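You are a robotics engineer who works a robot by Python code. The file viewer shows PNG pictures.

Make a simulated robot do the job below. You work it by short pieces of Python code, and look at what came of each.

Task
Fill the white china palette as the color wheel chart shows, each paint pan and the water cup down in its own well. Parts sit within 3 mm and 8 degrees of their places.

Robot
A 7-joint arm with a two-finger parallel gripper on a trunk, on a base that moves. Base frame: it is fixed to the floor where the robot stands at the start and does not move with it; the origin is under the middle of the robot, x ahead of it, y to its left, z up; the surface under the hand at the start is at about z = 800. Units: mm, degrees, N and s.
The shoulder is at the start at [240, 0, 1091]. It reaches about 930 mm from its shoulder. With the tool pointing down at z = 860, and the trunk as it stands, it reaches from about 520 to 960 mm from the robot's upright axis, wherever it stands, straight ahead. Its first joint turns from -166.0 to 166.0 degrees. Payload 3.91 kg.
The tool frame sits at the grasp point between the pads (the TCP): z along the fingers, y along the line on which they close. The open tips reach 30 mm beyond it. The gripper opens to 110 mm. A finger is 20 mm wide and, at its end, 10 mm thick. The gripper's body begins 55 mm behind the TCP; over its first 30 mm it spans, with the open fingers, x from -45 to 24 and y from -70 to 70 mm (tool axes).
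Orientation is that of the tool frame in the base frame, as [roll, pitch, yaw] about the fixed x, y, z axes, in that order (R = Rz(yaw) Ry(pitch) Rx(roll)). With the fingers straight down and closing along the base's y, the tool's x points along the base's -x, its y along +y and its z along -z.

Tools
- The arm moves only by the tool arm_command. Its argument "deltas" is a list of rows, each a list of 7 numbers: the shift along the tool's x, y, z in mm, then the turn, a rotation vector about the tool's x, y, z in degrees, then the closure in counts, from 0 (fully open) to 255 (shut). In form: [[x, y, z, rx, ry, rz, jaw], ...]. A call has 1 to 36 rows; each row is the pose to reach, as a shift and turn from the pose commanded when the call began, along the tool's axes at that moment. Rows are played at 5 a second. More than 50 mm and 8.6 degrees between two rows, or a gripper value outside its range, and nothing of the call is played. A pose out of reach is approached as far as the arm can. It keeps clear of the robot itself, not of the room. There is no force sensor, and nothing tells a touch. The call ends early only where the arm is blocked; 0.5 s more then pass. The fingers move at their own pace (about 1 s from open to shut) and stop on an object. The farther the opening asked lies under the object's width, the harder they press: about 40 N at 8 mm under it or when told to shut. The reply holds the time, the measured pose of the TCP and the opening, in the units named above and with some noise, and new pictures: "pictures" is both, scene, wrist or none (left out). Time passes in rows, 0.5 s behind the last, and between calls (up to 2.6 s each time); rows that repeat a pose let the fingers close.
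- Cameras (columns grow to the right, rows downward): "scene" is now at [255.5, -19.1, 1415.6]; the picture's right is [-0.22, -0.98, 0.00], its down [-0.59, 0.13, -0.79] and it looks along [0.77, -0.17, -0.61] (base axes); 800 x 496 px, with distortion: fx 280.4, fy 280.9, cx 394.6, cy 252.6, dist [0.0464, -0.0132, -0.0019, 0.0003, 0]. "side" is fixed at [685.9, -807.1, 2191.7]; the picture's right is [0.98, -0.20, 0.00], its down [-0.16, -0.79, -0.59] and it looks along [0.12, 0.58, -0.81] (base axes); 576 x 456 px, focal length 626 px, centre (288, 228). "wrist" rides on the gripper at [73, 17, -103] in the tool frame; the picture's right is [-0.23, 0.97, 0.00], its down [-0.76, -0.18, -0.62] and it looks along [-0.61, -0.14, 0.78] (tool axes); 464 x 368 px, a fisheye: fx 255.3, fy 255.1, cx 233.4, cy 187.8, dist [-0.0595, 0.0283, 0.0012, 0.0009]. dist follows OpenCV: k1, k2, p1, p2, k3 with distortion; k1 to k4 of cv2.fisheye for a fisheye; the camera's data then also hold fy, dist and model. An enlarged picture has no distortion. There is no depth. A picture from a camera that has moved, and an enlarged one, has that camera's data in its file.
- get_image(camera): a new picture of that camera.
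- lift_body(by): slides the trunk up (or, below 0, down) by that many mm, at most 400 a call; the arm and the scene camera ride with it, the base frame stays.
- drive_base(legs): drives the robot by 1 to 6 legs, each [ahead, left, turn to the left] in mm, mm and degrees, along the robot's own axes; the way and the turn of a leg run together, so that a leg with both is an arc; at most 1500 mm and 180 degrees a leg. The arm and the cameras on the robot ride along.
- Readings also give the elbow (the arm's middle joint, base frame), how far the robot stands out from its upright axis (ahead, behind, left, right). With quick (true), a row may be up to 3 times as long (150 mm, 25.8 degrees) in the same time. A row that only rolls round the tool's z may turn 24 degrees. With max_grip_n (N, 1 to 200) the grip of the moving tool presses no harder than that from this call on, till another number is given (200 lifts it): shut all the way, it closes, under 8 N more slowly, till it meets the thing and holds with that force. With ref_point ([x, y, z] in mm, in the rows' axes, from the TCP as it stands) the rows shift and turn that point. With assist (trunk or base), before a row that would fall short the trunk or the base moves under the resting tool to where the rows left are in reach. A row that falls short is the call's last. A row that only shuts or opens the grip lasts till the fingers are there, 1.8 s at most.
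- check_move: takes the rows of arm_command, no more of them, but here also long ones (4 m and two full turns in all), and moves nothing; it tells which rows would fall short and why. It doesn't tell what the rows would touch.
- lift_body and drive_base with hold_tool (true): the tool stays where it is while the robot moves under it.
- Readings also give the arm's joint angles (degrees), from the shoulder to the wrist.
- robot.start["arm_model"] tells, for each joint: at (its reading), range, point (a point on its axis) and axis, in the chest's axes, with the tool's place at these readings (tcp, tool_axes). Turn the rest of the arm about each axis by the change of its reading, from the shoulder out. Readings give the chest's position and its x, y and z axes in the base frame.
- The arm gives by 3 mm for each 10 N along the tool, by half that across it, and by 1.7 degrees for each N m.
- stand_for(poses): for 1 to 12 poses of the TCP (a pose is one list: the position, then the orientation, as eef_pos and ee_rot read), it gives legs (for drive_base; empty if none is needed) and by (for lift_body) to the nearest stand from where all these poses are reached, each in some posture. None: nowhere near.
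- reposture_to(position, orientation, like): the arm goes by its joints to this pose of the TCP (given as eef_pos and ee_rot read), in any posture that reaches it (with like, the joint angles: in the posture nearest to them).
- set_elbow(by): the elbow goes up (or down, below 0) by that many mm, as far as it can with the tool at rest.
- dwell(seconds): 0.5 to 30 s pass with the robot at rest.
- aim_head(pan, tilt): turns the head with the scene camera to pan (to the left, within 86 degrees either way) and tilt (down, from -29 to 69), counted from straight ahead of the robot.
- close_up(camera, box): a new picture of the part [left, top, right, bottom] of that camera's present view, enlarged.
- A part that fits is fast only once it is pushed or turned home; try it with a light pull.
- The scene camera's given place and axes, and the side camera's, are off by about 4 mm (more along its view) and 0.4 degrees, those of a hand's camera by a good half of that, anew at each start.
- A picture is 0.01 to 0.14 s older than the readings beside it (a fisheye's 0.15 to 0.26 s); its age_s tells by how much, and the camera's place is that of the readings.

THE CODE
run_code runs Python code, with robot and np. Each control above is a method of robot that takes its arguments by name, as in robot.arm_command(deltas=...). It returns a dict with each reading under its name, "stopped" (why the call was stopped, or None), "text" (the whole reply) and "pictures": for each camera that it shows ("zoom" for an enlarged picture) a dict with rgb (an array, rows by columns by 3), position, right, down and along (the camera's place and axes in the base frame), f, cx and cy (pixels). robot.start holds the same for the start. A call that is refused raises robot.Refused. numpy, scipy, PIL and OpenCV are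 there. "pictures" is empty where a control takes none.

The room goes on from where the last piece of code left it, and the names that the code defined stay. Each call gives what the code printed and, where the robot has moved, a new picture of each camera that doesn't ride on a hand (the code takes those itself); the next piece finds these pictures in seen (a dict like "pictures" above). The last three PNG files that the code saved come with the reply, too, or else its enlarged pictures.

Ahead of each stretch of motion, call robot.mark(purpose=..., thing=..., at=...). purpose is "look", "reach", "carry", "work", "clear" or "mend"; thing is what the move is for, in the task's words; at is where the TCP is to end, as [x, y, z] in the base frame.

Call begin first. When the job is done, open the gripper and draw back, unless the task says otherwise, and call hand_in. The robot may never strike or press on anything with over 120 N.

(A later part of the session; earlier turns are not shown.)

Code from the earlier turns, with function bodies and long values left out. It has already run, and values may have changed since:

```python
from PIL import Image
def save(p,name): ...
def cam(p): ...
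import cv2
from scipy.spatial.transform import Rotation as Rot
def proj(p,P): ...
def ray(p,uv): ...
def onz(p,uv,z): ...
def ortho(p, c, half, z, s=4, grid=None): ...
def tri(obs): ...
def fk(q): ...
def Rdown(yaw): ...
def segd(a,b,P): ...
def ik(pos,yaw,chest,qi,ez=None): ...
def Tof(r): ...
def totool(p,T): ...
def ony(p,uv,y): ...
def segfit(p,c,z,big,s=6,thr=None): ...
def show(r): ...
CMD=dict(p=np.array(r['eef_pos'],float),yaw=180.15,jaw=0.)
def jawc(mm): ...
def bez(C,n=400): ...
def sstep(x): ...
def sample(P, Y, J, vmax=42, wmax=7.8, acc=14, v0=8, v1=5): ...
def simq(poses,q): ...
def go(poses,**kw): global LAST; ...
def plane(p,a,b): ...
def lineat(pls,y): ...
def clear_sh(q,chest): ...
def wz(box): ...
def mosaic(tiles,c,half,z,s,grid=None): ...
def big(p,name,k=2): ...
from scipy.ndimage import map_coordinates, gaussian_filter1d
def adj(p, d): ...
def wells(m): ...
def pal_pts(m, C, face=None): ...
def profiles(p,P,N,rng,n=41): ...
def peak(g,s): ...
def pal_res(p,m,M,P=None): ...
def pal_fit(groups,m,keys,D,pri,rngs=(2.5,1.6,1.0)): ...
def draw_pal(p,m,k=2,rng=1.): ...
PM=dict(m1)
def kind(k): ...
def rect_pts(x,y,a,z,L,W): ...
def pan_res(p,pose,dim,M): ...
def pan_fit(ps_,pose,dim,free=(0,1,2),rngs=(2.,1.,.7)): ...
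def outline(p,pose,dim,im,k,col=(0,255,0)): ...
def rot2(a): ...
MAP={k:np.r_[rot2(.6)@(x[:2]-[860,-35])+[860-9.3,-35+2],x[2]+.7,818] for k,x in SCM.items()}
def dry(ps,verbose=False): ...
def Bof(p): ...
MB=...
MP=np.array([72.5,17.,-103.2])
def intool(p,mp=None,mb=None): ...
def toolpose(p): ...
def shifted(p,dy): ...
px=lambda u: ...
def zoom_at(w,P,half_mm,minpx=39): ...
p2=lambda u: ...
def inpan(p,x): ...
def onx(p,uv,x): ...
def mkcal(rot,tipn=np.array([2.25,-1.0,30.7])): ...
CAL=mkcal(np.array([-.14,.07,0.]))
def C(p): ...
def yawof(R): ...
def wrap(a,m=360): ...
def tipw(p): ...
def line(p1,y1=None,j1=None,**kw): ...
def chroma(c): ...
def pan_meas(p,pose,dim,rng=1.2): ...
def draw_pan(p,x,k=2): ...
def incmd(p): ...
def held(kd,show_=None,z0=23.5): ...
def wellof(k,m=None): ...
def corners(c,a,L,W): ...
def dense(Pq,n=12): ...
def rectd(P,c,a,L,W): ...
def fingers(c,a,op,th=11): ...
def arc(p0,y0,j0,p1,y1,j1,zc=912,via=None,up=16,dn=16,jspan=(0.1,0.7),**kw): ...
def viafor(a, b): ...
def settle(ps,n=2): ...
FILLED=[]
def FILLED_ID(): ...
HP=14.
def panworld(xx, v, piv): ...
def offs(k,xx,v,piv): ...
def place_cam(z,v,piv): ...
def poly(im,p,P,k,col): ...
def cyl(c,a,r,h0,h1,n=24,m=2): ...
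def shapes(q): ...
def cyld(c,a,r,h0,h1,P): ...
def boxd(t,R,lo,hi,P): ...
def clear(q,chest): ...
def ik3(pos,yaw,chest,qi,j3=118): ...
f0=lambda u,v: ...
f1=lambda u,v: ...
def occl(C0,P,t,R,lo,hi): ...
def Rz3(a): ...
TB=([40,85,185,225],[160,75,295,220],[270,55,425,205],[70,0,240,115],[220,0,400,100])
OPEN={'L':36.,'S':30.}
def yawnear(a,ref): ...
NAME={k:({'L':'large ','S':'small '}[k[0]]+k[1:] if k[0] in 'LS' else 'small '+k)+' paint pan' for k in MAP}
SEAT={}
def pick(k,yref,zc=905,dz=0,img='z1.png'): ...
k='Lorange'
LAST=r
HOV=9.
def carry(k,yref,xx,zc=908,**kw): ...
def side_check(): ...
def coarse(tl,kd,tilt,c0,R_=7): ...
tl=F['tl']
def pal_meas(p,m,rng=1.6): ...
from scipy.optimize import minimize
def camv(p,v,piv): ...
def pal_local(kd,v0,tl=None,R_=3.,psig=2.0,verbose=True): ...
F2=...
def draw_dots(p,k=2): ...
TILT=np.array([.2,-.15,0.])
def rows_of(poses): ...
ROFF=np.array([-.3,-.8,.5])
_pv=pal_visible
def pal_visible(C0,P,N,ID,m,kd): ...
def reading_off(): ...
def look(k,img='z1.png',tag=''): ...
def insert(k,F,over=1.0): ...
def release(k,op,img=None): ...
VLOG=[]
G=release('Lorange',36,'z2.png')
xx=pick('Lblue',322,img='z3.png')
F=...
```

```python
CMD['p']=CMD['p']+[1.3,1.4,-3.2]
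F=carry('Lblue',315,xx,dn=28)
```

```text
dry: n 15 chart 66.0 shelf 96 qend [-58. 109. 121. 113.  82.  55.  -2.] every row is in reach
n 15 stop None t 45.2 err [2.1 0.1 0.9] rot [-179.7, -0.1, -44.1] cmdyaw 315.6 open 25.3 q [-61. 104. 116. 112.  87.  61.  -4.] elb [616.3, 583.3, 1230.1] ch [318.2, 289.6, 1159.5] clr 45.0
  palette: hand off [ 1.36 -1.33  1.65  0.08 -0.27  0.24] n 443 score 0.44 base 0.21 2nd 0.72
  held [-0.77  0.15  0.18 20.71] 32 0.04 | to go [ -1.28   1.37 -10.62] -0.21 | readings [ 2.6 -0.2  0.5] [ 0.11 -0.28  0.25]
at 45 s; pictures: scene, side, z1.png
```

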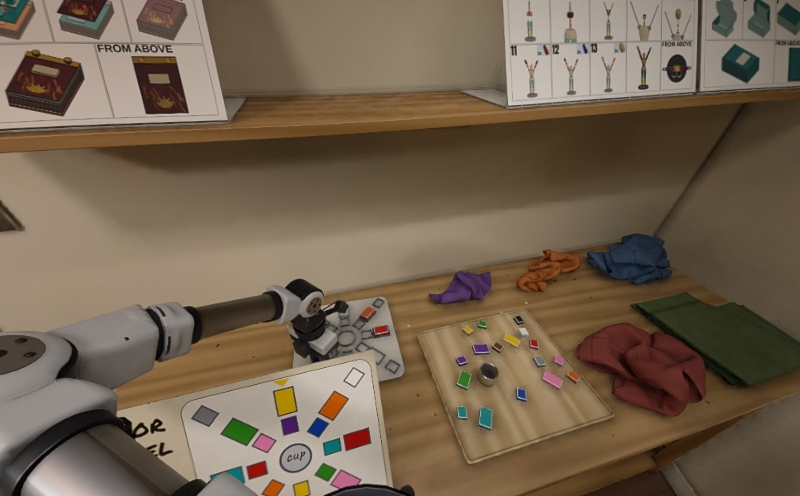

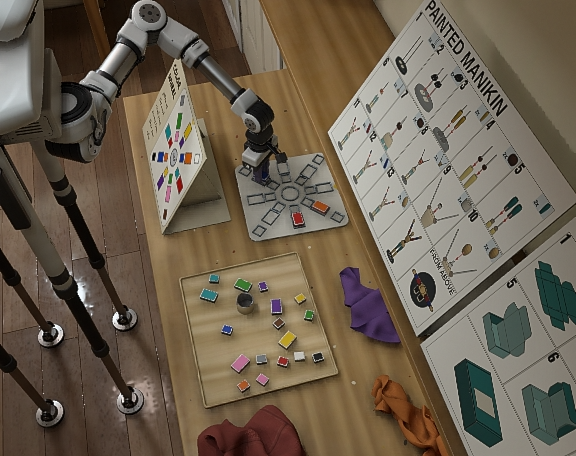

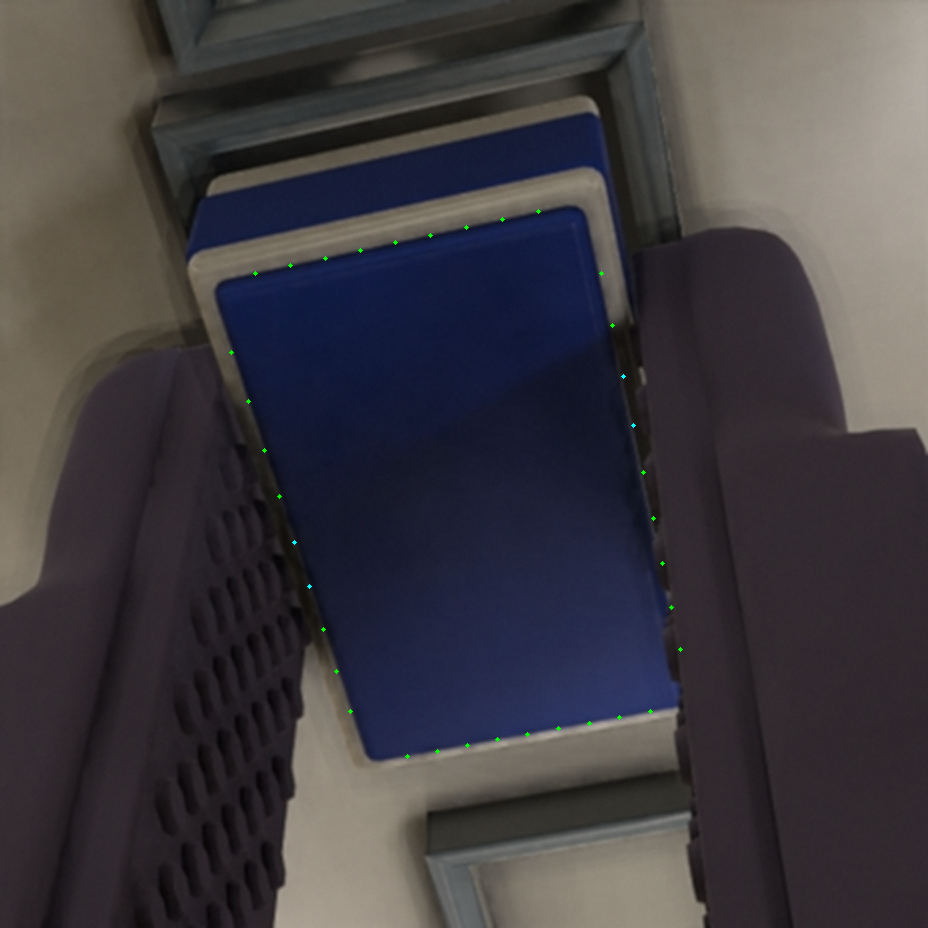

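```python
LAST=robot.dwell(seconds=0.5); show(LAST)
F=look('Lblue',tag='hover2')
```

```text
{'stopped': None, 'time': 45.7, 'eef_pos': [857.6, 373.1, 853.6], 'ee_rot': [-179.7, -0.1, -44.1], 'opening': 25.3, 'joint angles': [-60.6, 103.6, 115.8, 112.6, 86.6, 61.2, -3.7], 'elbow': [616.3, 583.3, 1230.1], 'robot x, y, heading': [176.8, 287.9, 0.3], 'chest position': [318.2, 289.7, 1159.5]}
  palette: hand off [ 1.35 -1.39  1.55  0.09 -0.27  0.25] n 443 score 0.44 base 0.21 2nd 0.67
  held [-0.8   0.11  0.17 20.76] 33 0.05 | to go [ -1.28   1.38 -10.47] -0.23 | readings [ 2.4 -0.1  0.7] [ 0.12 -0.28  0.24]
at 46 s; pictures: scene, side, z1.png
```

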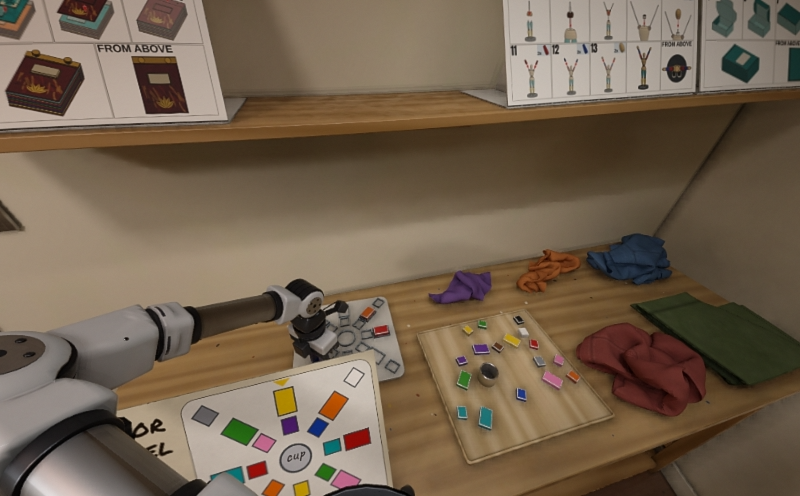

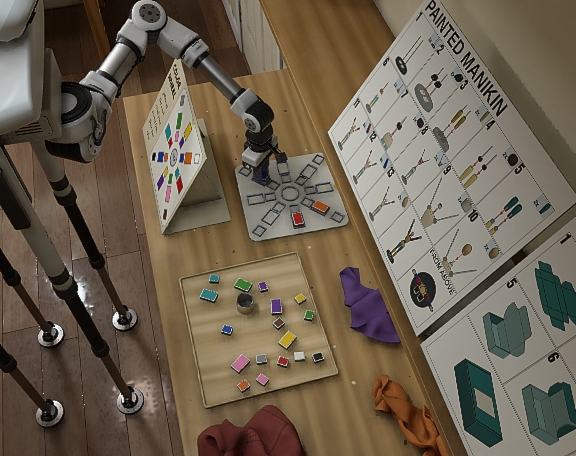

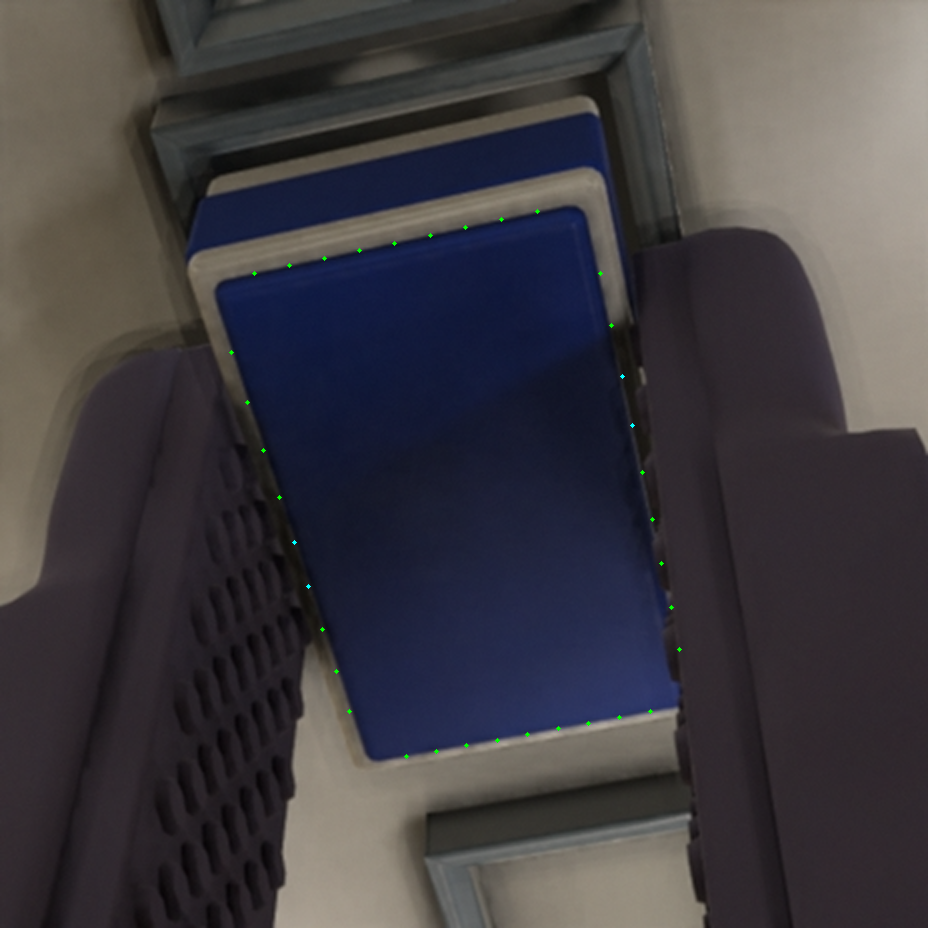

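```python
F=insert('Lblue',F,over=-0.9)
```

```text
n 5 stop None t 46.9 err [ 0.3 -0.1  3.1] rot [-179.6, -0.3, -44.5] cmdyaw 315.4 open 25.3 q [-61. 103. 117. 113.  88.  60.  -4.] elb [620.4, 584.0, 1225.6] ch [318.5, 289.6, 1159.4] clr 40.0
  palette: hand off [ 0.65 -1.69  4.6   0.08 -0.48  0.02] n 427 score 0.45 base 0.22 2nd 0.76
  held [-0.83  0.04  0.33 20.8 ] 32 0.06 | to go [ 0.69  0.23 -3.91] 0.39 | readings [ 1.  -0.7  2.1] [ 0.1  -0.48  0.12]
at 47 s; pictures: scene, side, z1.png
```

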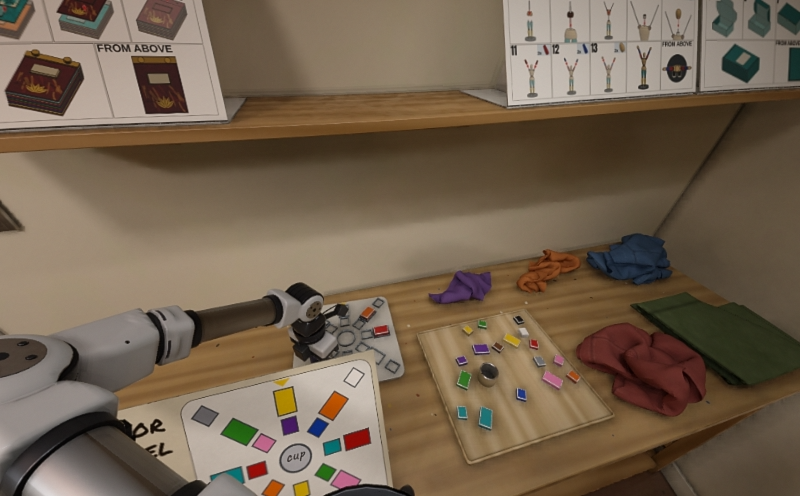

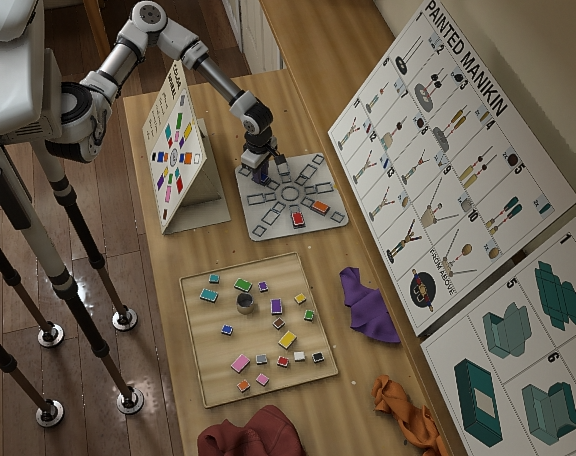

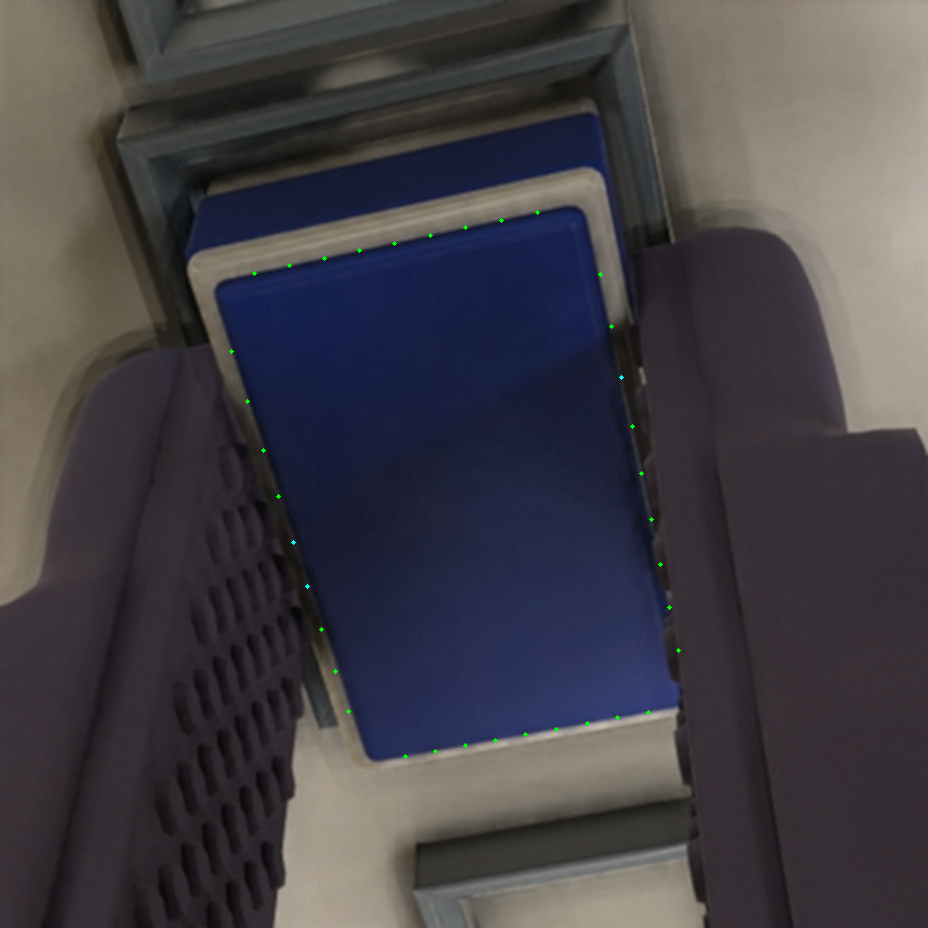

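```python
def nudge(k,F,gain=1.4,dz=0):
    p1=CMD['p']+np.r_[F['d'][:2]*gain,dz]
    go(settle([(p1,CMD['yaw']+F['da']*.8,255)])); return look(k,tag='nudge')
F=nudge('Lblue',F)
```

```text
n 3 stop None t 47.5 err [-0.5 -0.4  2.6] rot [-179.7, -0.2, -44.6] cmdyaw 315.7 open 25.3 q [-61. 103. 117. 113.  88.  60.  -4.] elb [618.3, 584.3, 1226.1] ch [318.3, 289.6, 1159.5] clr 39.0
  palette: hand off [-0.17 -1.96  2.59  0.05 -0.39 -0.23] n 419 score 0.45 base 0.22 2nd 0.76
  held [-0.83  0.04  0.32 20.8 ] 32 0.05 | to go [ 0.54  0.18 -1.91] 0.33 | readings [ 0.8 -0.3  1.6] [ 0.06 -0.37 -0.28]
at 48 s; pictures: scene, side, z1.png
```

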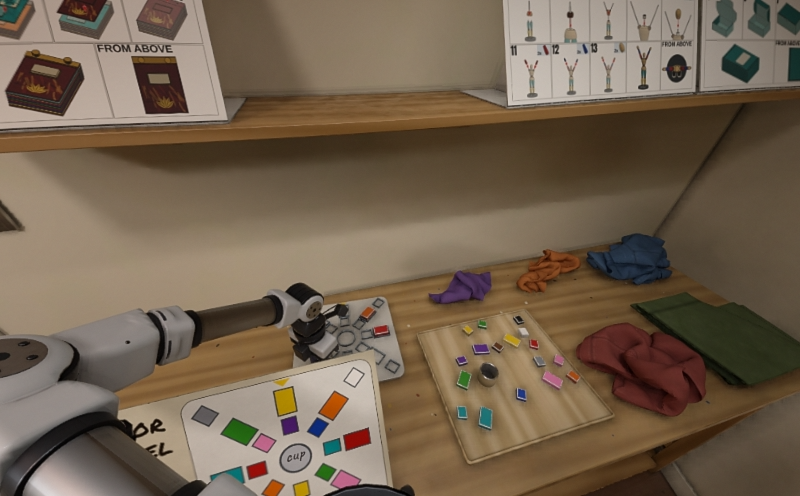

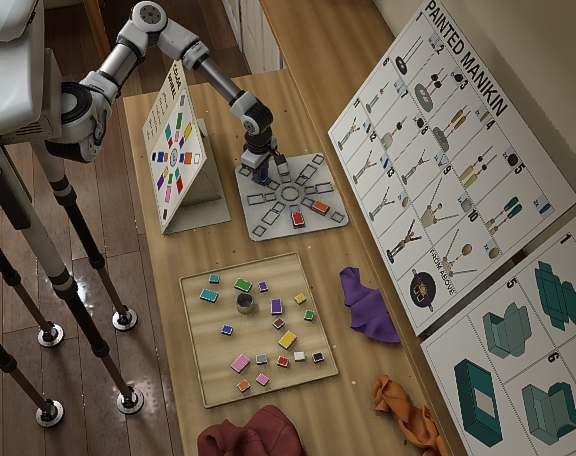

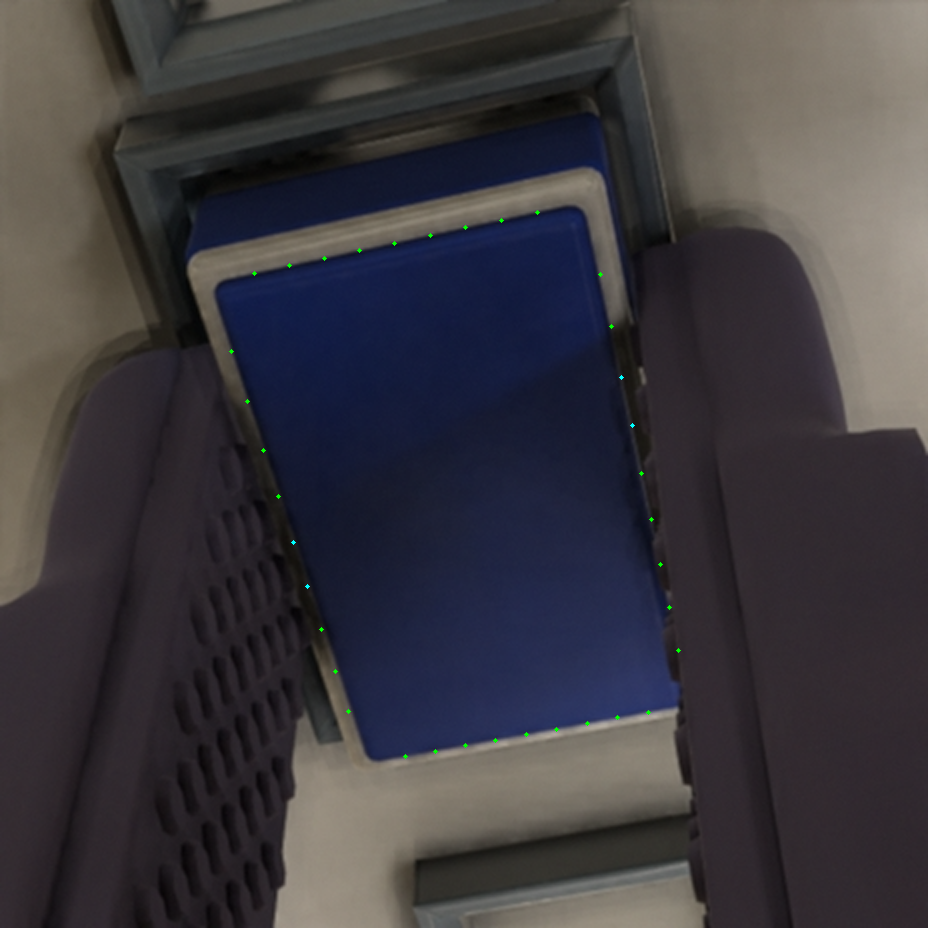

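```python
G=release('Lblue',35,'z2.png')
assert abs(G['d'][2])<1.0
xx=pick('Sblue',332,img='z3.png'); print(reading_off())
```

```text
n 1 stop None t 48.3 err [-1.7  0.4  1.7] rot [-179.9, 0.1, -43.9] cmdyaw 315.7 open 35.0 q [-60. 103. 117. 112.  88.  61.  -4.] elb [620.4, 583.3, 1224.9] ch [318.2, 289.8, 1159.5] clr 40.0
  palette: hand off [-0.23 -0.76  2.31  0.12 -0.04  0.32] n 431 score 0.46 base 0.22 2nd 0.78
  held [ 0.08  0.45  0.23 22.06] 36 0.06 | to go [ 0.2  -0.09 -0.36] -0.31 | readings [-0.2 -0.6  1.3] [ 0.13 -0.01  0.35]
dry: n 20 chart 46.0 shelf 108 qend [  5.  99. 114. 109.  89.  65. -83.] every row is in reach
n 20 stop None t 53.4 err [-0.9 -1.8  0.9] rot [-179.5, 0.1, -28.1] cmdyaw 331.7 open 19.1 q [  5.  99. 114. 108.  88.  65. -83.] elb [769.9, 225.9, 1204.6] ch [318.2, 289.7, 1159.5] clr 71.0
  held Sblue [ 0.34  0.07  0.26 24.38] n 33 0.08
(array([-0.41486184, -1.72500969,  0.74036159]), array([ 0.46217028, -0.12403041,  0.18368342]))
at 53 s; pictures: scene, side, z2.png, z3.png
```

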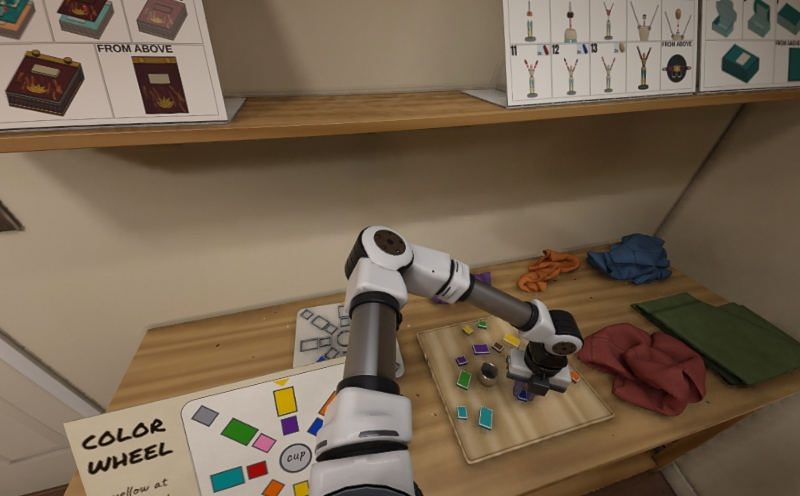

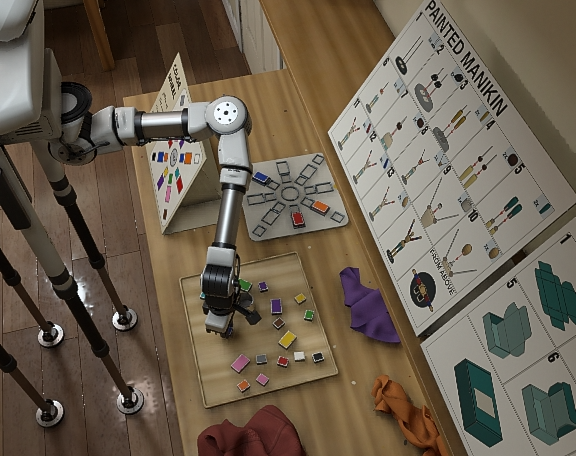

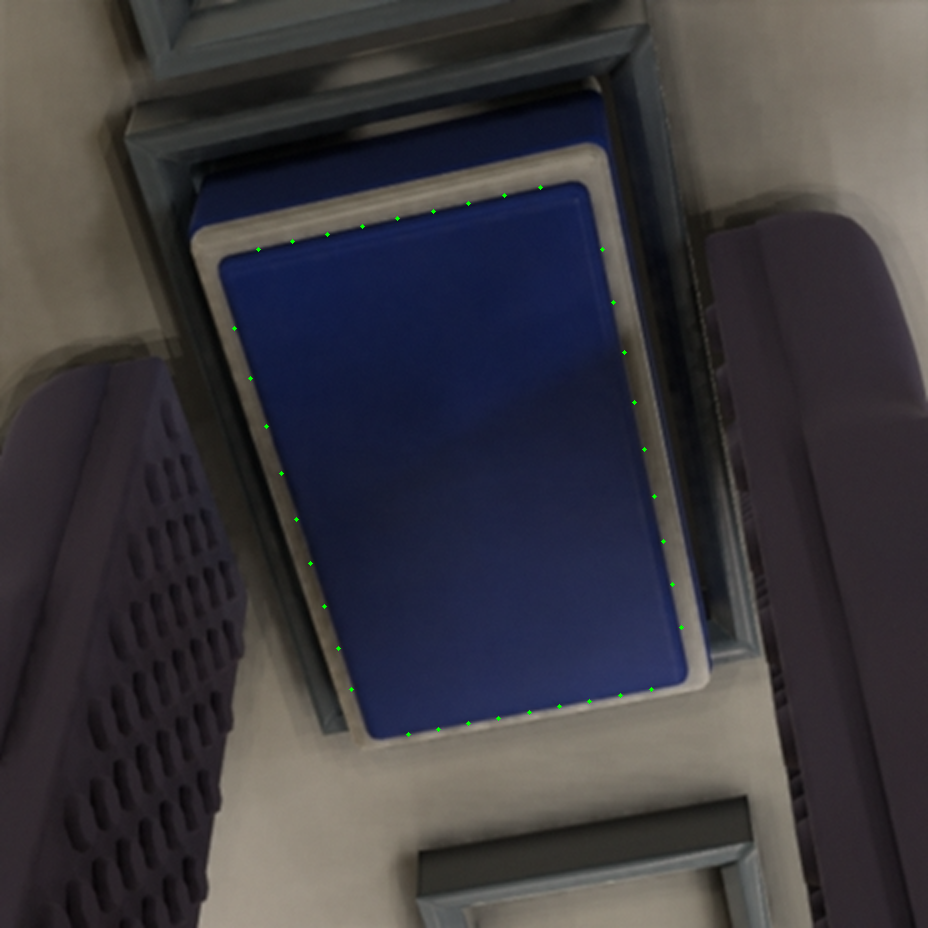

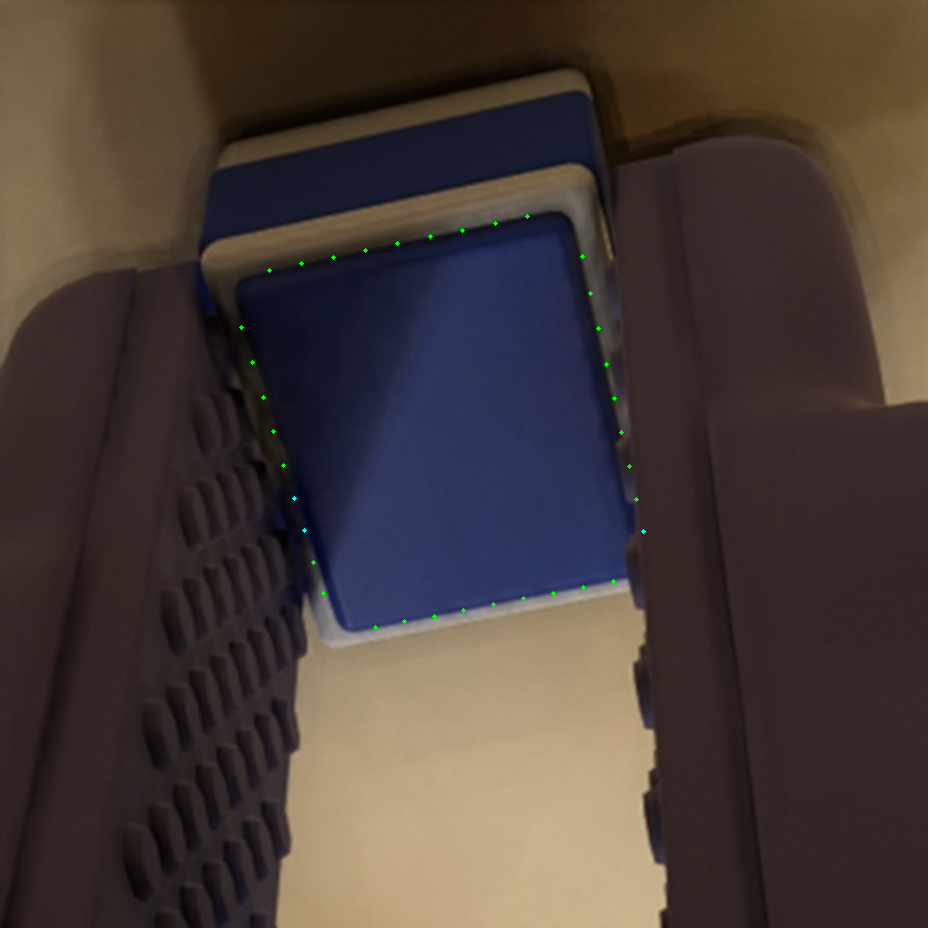

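```python
def place(k,yref,xx,**kw):
    F=carry(k,yref,xx,dn=28,**kw)
    if F is None: return
    if F['score']<.3 or np.linalg.norm(F['d'][:2])>4.5 or F['np']<24 or abs(F['da'])>2: print('CHECK'); return F
    room=F['xx'][3]+HP-30-5.6
    return insert(k,F,over=min(1.3,room-.2))
CMD['p']=CMD['p']+[-0.7,-0.8,0.8]
F=place('Sblue',315,xx)
```

```text
dry: n 18 chart 54.0 shelf 107 qend [-39.  98. 113.  90.  81.  67.  -4.] every row is in reach
n 18 stop None t 57.1 err [-0.1 -0.7  0.3] rot [-179.6, 0.0, -44.3] cmdyaw 315.7 open 19.1 q [-38.  98. 113.  90.  82.  67.  -4.] elb [720.2, 485.2, 1194.8] ch [318.2, 289.7, 1159.5] clr 54.0
  palette: hand off [ 0.59 -0.78  0.45  0.28 -0.32 -0.04] n 467 score 0.43 base 0.19 2nd 0.73
  held [ 0.08  0.    0.03 24.86] 36 0.11 | to go [-0.44  0.55 -8.97] -0.19 | readings [ 0.2 -1.  -0.2] [ 0.29 -0.25 -0.06]
n 5 stop None t 58.2 err [-0.4 -0.5  1.6] rot [-179.7, 0.0, -44.3] cmdyaw 315.5 open 19.1 q [-38.  97. 114.  90.  82.  67.  -4.] elb [720.4, 488.0, 1193.7] ch [318.1, 289.7, 1159.5] clr 50.0
  palette: hand off [ 0.2  -0.87  1.85  0.24 -0.34  0.14] n 427 score 0.42 base 0.2 2nd 0.71
  held [ 0.24  0.13 -0.06 24.57] 33 0.07 | to go [ 0.36  0.3  -0.39] -0.28 | readings [ 0.8 -0.5  1.2] [ 0.26 -0.26  0.13]
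at 58 s; pictures: scene, side, z1.png
```

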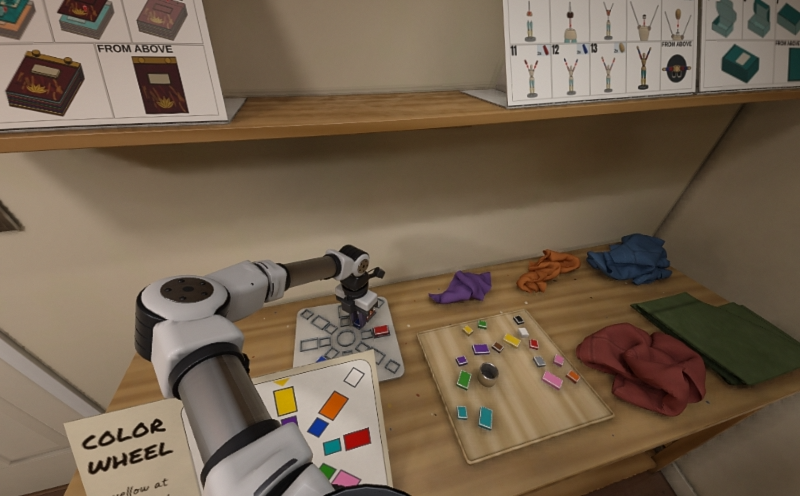

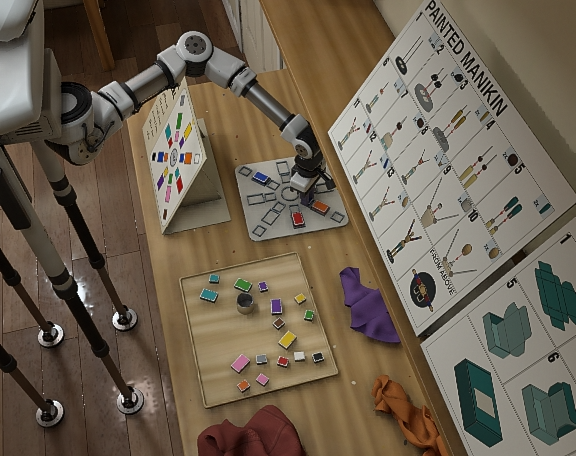

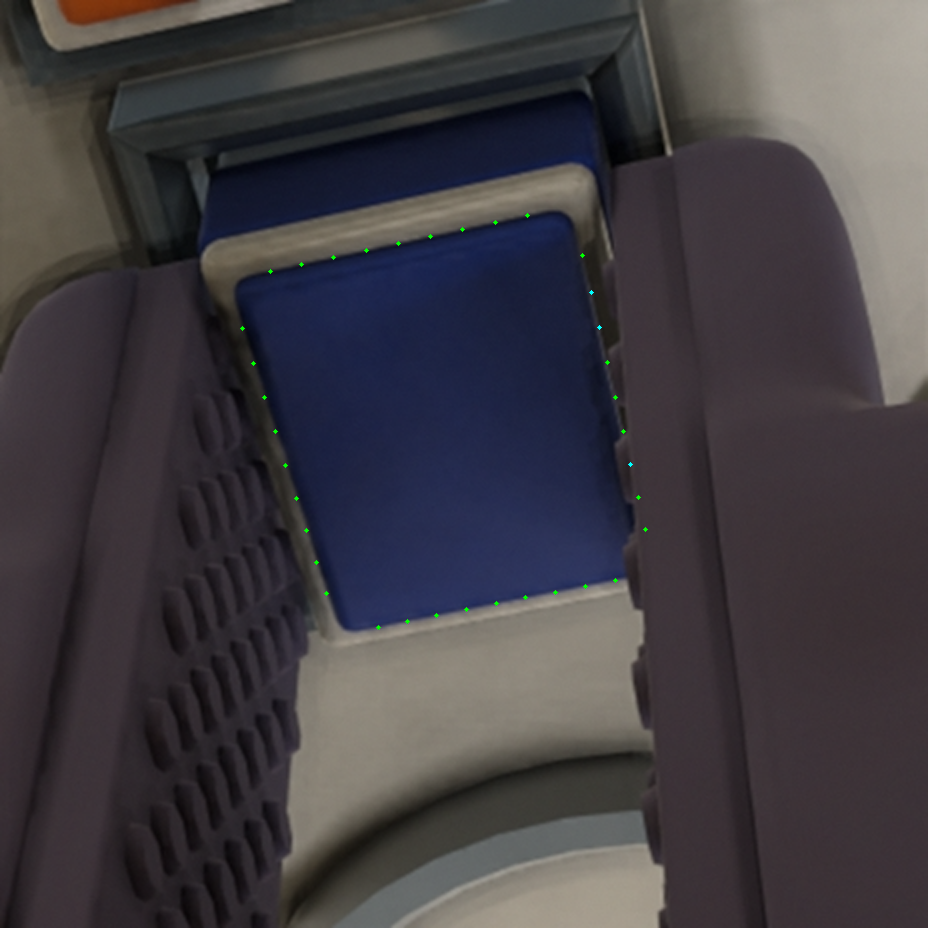

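```python
def cycle(prev,k,ya,yb,**kw):
    global xx,F
    op=(35 if kind(prev)=='L' else 30) if kind(prev)!=kind(k) else OPEN[kind(k)]
    if kind(prev)=='S' and kind(k)=='L': op=29
    G=release(prev,op,'z2.png')
    if abs(G['d'][2])>1.3 or np.linalg.norm(G['d'][:2])>1.3: print('SEAT?'); return
    xx=pick(k,ya,img='z3.png')
    if xx is None: return
    print('  ',[a.round(2) for a in reading_off()])
    if not (21<xx[3]<26 and abs(xx[0])<3.5 and abs(LAST['opening']-(25.2 if kind(k)=='L' else 19.1))<.8): print('GRIP?'); return
    F=place(k,yb,xx,**kw)
ZG=843.2
cycle('Sblue','Lteal',329,270)
```

```text
n 1 stop None t 59.1 err [0.1 1.  0.9] rot [-179.7, 0.0, -44.3] cmdyaw 315.5 open 29.0 q [-38.  97. 114.  90.  82.  67.  -4.] elb [720.4, 488.0, 1193.7] ch [318.2, 289.7, 1159.5] clr 49.0
  palette: hand off [-0.28 -0.73  1.09  0.24 -0.34  0.15] n 407 score 0.42 base 0.2 2nd 0.75
  held [ 0.63 -0.01  0.04 23.7 ] 36 0.05 | to go [ 0.47  0.33 -0.49] -0.18 | readings [0.3 0.2 0.4] [ 0.23 -0.26  0.21]
dry: n 17 chart 49.0 shelf 106 qend [ -9. 101. 116. 128.  97.  63. -86.] every row is in reach
n 17 stop None t 63.7 err [0.7 1.7 3.3] rot [-179.3, 0.0, -31.2] cmdyaw 328.8 open 24.9 q [ -9. 102. 115. 128.  96.  64. -87.] elb [771.0, 317.1, 1217.4] ch [318.2, 289.8, 1159.5] clr 50.0
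  held Lteal [ 0.26  0.01  0.22 26.11] n 33 0.05
   [array([1.47, 0.5 , 2.81]), array([ 0.55, -0.37, -0.06])]
GRIP?
at 64 s; pictures: scene, side, z2.png, z3.png
```

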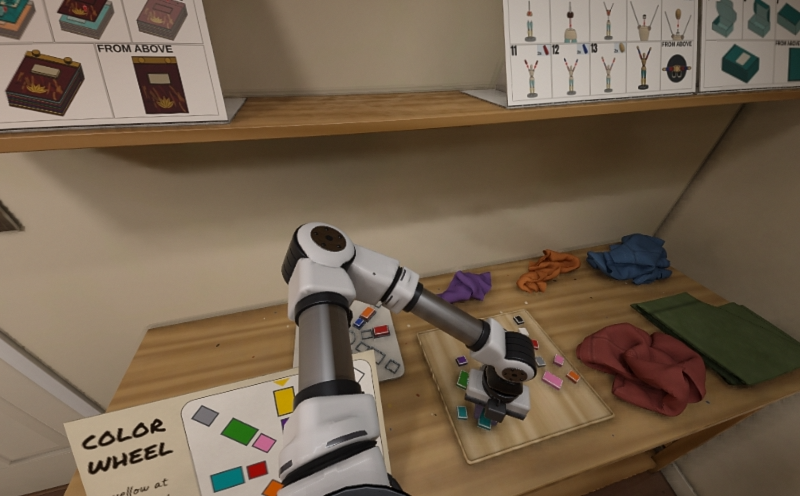

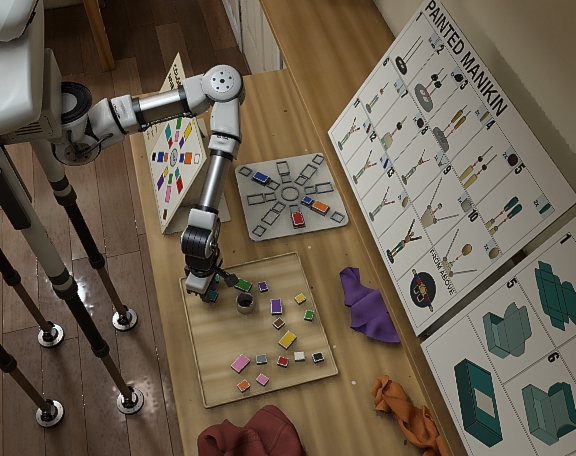

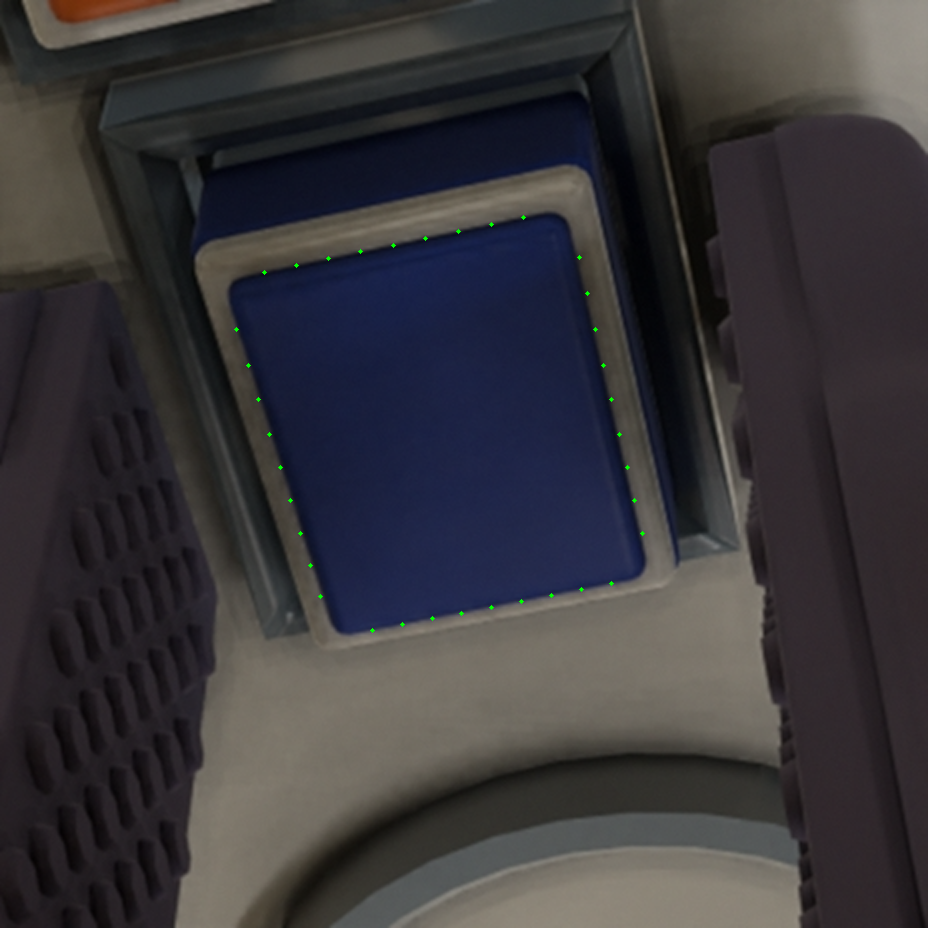

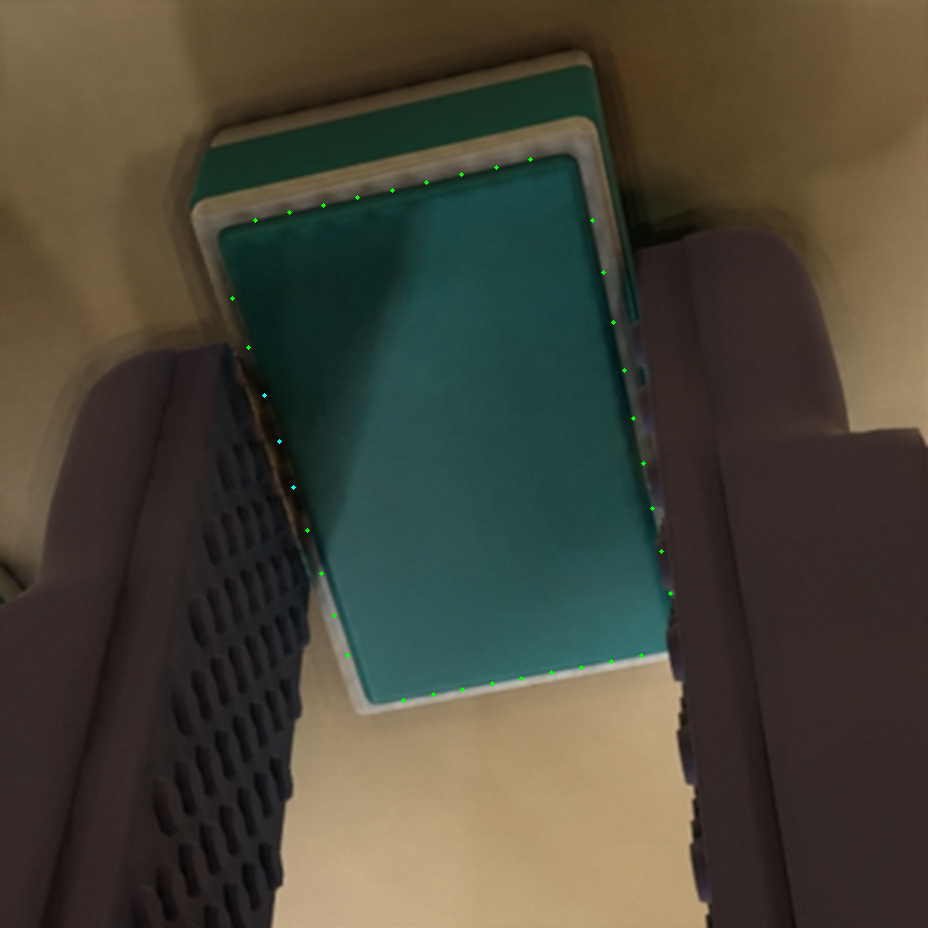

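```python
F=place('Lteal',270,xx)
```

```text
dry: n 20 chart 50.0 shelf 106 qend [-58.  98. 112.  97.  84.  67.  53.] every row is in reach
n 20 stop None t 68.0 err [ 0.5 -0.5  2.6] rot [-180.0, 0.3, -89.0] cmdyaw 270.7 open 24.9 q [-57.  98. 112.  97.  84.  68.  52.] elb [639.0, 570.0, 1200.0] ch [318.2, 289.7, 1159.5] clr 52.0
  palette: hand off [ 0.31 -1.13  2.33  0.33 -0.11  0.27] n 493 score 0.44 base 0.21 2nd 0.61
  held [ 0.26  0.17  0.06 26.17] 33 0.03 | to go [ -0.15   1.13 -11.27] -0.42 | readings [ 1.  -0.3  2.2] [ 0.35 -0.09  0.33]
n 6 stop None t 69.3 err [0.9 0.7 4.2] rot [-179.7, 0.2, -89.6] cmdyaw 270.2 open 24.9 q [-57.  98. 113.  96.  85.  67.  53.] elb [640.3, 574.1, 1195.2] ch [317.8, 289.6, 1159.6] clr 45.0
  palette: hand off [ 0.62 -1.13  4.03  0.2  -0.3   0.14] n 470 score 0.45 base 0.21 2nd 0.62
  held [ 0.18  0.12  0.01 26.31] 33 0.06 | to go [-0.36 -0.07 -0.25] 0.08 | readings [ 1.1 -0.5  3.7] [ 0.23 -0.29  0.13]
at 69 s; pictures: scene, side, z1.png
```

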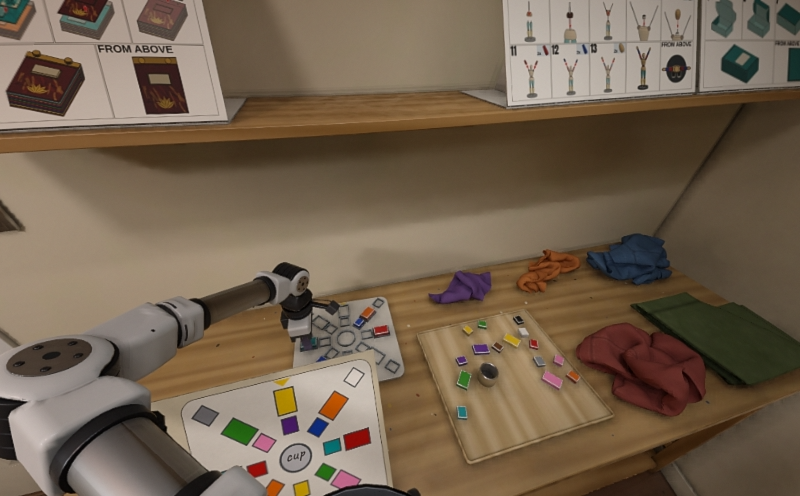

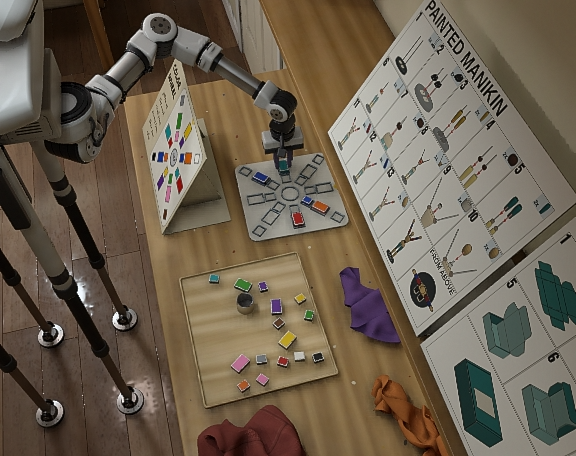

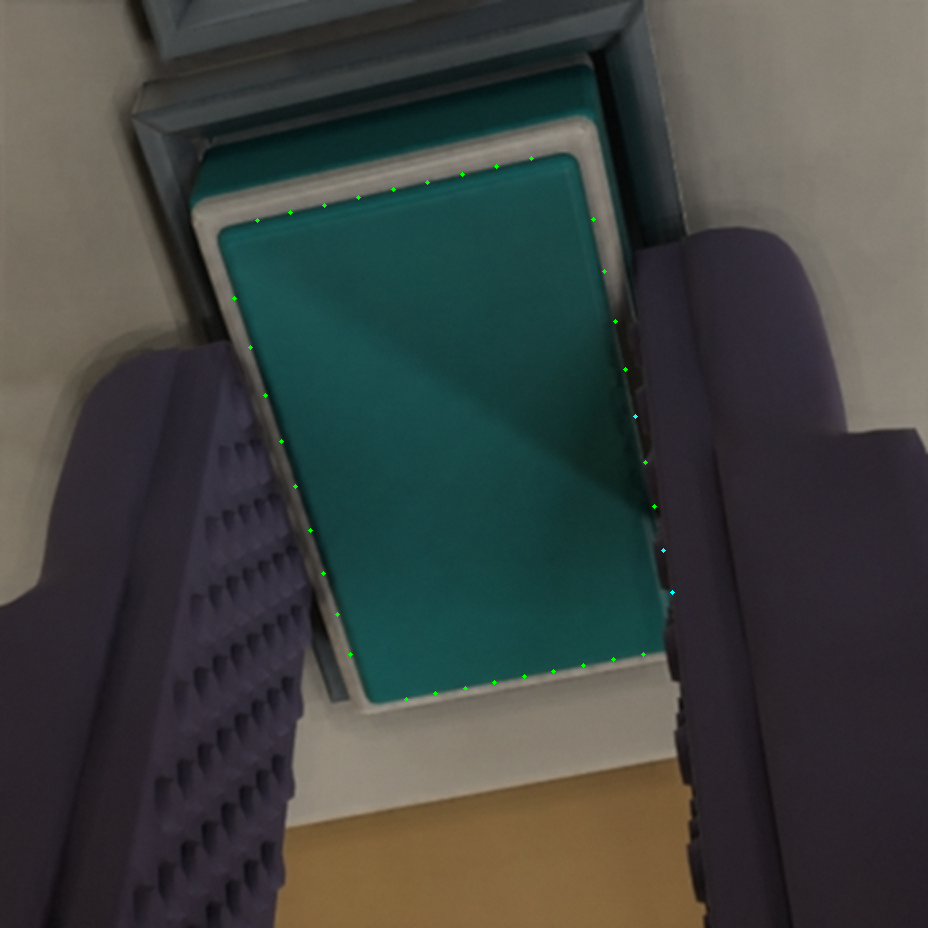

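```python
ZT=843.1
def pick(k,yref,zc=905,img='z1.png'):
    x=MAP[k]; er0,_=reading_off(); p1=np.r_[x[:2],ZT]-.6*(er0-[.8,0,0])-[0,0,.3]; y1=yawnear(x[2],yref); op=OPEN[kind(k)]
    ps=arc(CMD['p'],CMD['yaw'],CMD['jaw'],p1,y1,jawc(op),zc=zc,via=viafor(CMD['p'],p1),up=14,dn=22,v0=6,v1=2.,jspan=(.1,.4))
    if dry(ps)<22: print('NOT RUN'); return None
    robot.mark(purpose='reach',thing=NAME[k],at=[float(a) for a in np.r_[x[:2],ZT]])
    go(ps+[ps[-1]])
    er,_=reading_off(); dz=ZT-(CMD['p'][2]+er[2]); print('  before closing',er.round(1),'dz',round(dz,1))
    p2_=CMD['p']+[0,0,dz if abs(dz)>1.2 else 0]
    go(([(p2_,y1,jawc(op))] if abs(dz)>1.2 else [])+[(p2_,y1,255.)])
    xx,n,e=held(kind(k),img); print('  held',k,xx[:4].round(2),'n',n,round(e,2)); return xx
def carry(k,yref,xx,zc=908,**kw):
    c,th=wellof(k); y1=yawnear(th,yref)+xx[2]-.2; off=Rdown(y1)@[xx[0],xx[1],xx[3]+HP]
    er0,_=reading_off(); p1=np.r_[c,PM['zf']+HOV]-off-.6*(er0+ROFF)
    a=dict(up=14,dn=24,v0=6,v1=2.); a.update(kw)
    ps=settle(arc(CMD['p'],CMD['yaw'],255,p1,y1,255,zc=zc,via=viafor(CMD['p'],p1),**a))
    if dry(ps)<22: print('NOT RUN'); return None
    robot.mark(purpose='carry',thing=NAME[k],at=[float(a) for a in p1-[0,0,HOV]])
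    go(ps); return look(k,tag='hover')
ROFF=np.array([-.5,-.5,.5])
def cycle(prev,k,ya,yb,**kw):
    global xx,F
    op=(35 if kind(prev)=='L' else 29) if kind(prev)!=kind(k) else OPEN[kind(k)]
    G=release(prev,op,'z2.png')
    if abs(G['d'][2])>1.3 or np.linalg.norm(G['d'][:2])>1.3: print('SEAT?'); return
    xx=pick(k,ya,img='z3.png')
    if xx is None: return
    if not (21<xx[3]<26.3 and abs(xx[0])<3.5 and abs(LAST['opening']-(25.2 if kind(k)=='L' else 19.1))<.8): print('GRIP?'); return
    F=place(k,yb,xx,**kw)
cycle('Lteal','Steal',344,270)
```

```text
n 1 stop None t 70.2 err [-1.1 -0.6  2.7] rot [-179.7, 0.2, -89.6] cmdyaw 270.2 open 35.2 q [-57.  97. 113.  97.  85.  66.  53.] elb [635.4, 575.6, 1192.9] ch [318.2, 289.7, 1159.5] clr 44.0
  palette: hand off [ 0.84 -1.19  1.8   0.18 -0.27  0.14] n 466 score 0.44 base 0.21 2nd 0.67
  held [ 0.05  0.29 -0.12 24.17] 36 0.03 | to go [-0.4  -0.14 -0.17] -0.06 | readings [-0.5 -0.9  1.5] [ 0.21 -0.27  0.17]
dry: n 17 chart 41.0 shelf 109 qend [-17. 103. 117. 131.  98.  61. -97.] every row is in reach
n 18 stop None t 74.1 err [-1.6 -0.2  0.5] rot [-179.5, -0.2, -15.4] cmdyaw 344.5 open 30.5 q [-17. 103. 117. 131.  98.  62. -98.] elb [765.3, 366.0, 1224.0] ch [318.2, 289.6, 1159.5] clr 42.0
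  before closing [-1.4 -0.3  0.4] dz 0.8
n 1 stop None t 75.3 err [-1.6  0.   0.5] rot [-179.5, -0.2, -15.4] cmdyaw 344.5 open 19.2 q [-17. 103. 117. 131.  98.  62. -98.] elb [765.3, 366.0, 1224.0] ch [318.2, 289.7, 1159.5] clr 42.0
  held Steal [ 1.1  -0.03  0.65 21.25] n 29 0.04
dry: n 17 chart 47.0 shelf 110 qend [-41.  99. 113.  99.  84.  66.  34.] every row is in reach
n 17 stop None t 78.9 err [-1.6  2.2  0.4] rot [-179.6, 0.3, -88.8] cmdyaw 270.9 open 19.2 q [-41.  99. 113.  99.  85.  66.  33.] elb [711.3, 496.1, 1201.0] ch [318.2, 289.7, 1159.5] clr 58.0
  palette: hand off [-1.4   0.79  0.62  0.26 -0.36  0.19] n 410 score 0.47 base 0.2 2nd 0.7
  held [ 0.57  0.2   0.16 22.24] 32 0.06 | to go [ 0.52 -1.72 -8.09] -0.48 | readings [-0.6  1.8 -0.2] [ 0.29 -0.42  0.25]
n 5 stop None t 80.2 err [-1.4  2.5  1.7] rot [-179.8, 0.3, -89.3] cmdyaw 270.4 open 19.2 q [-40.  98. 114.  98.  85.  66.  34.] elb [710.1, 494.8, 1196.8] ch [318.1, 289.7, 1159.5] clr 53.0
  palette: hand off [-1.01  0.52  2.11  0.29 -0.15  0.16] n 362 score 0.46 base 0.2 2nd 0.66
  held [ 0.48  0.16  0.15 22.39] 33 0.07 | to go [-0.44  0.18 -0.91] 0.02 | readings [-0.7  1.6  1. ] [ 0.33 -0.17  0.19]
at 80 s; pictures: scene, side, z2.png, z3.png, z1.png
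```

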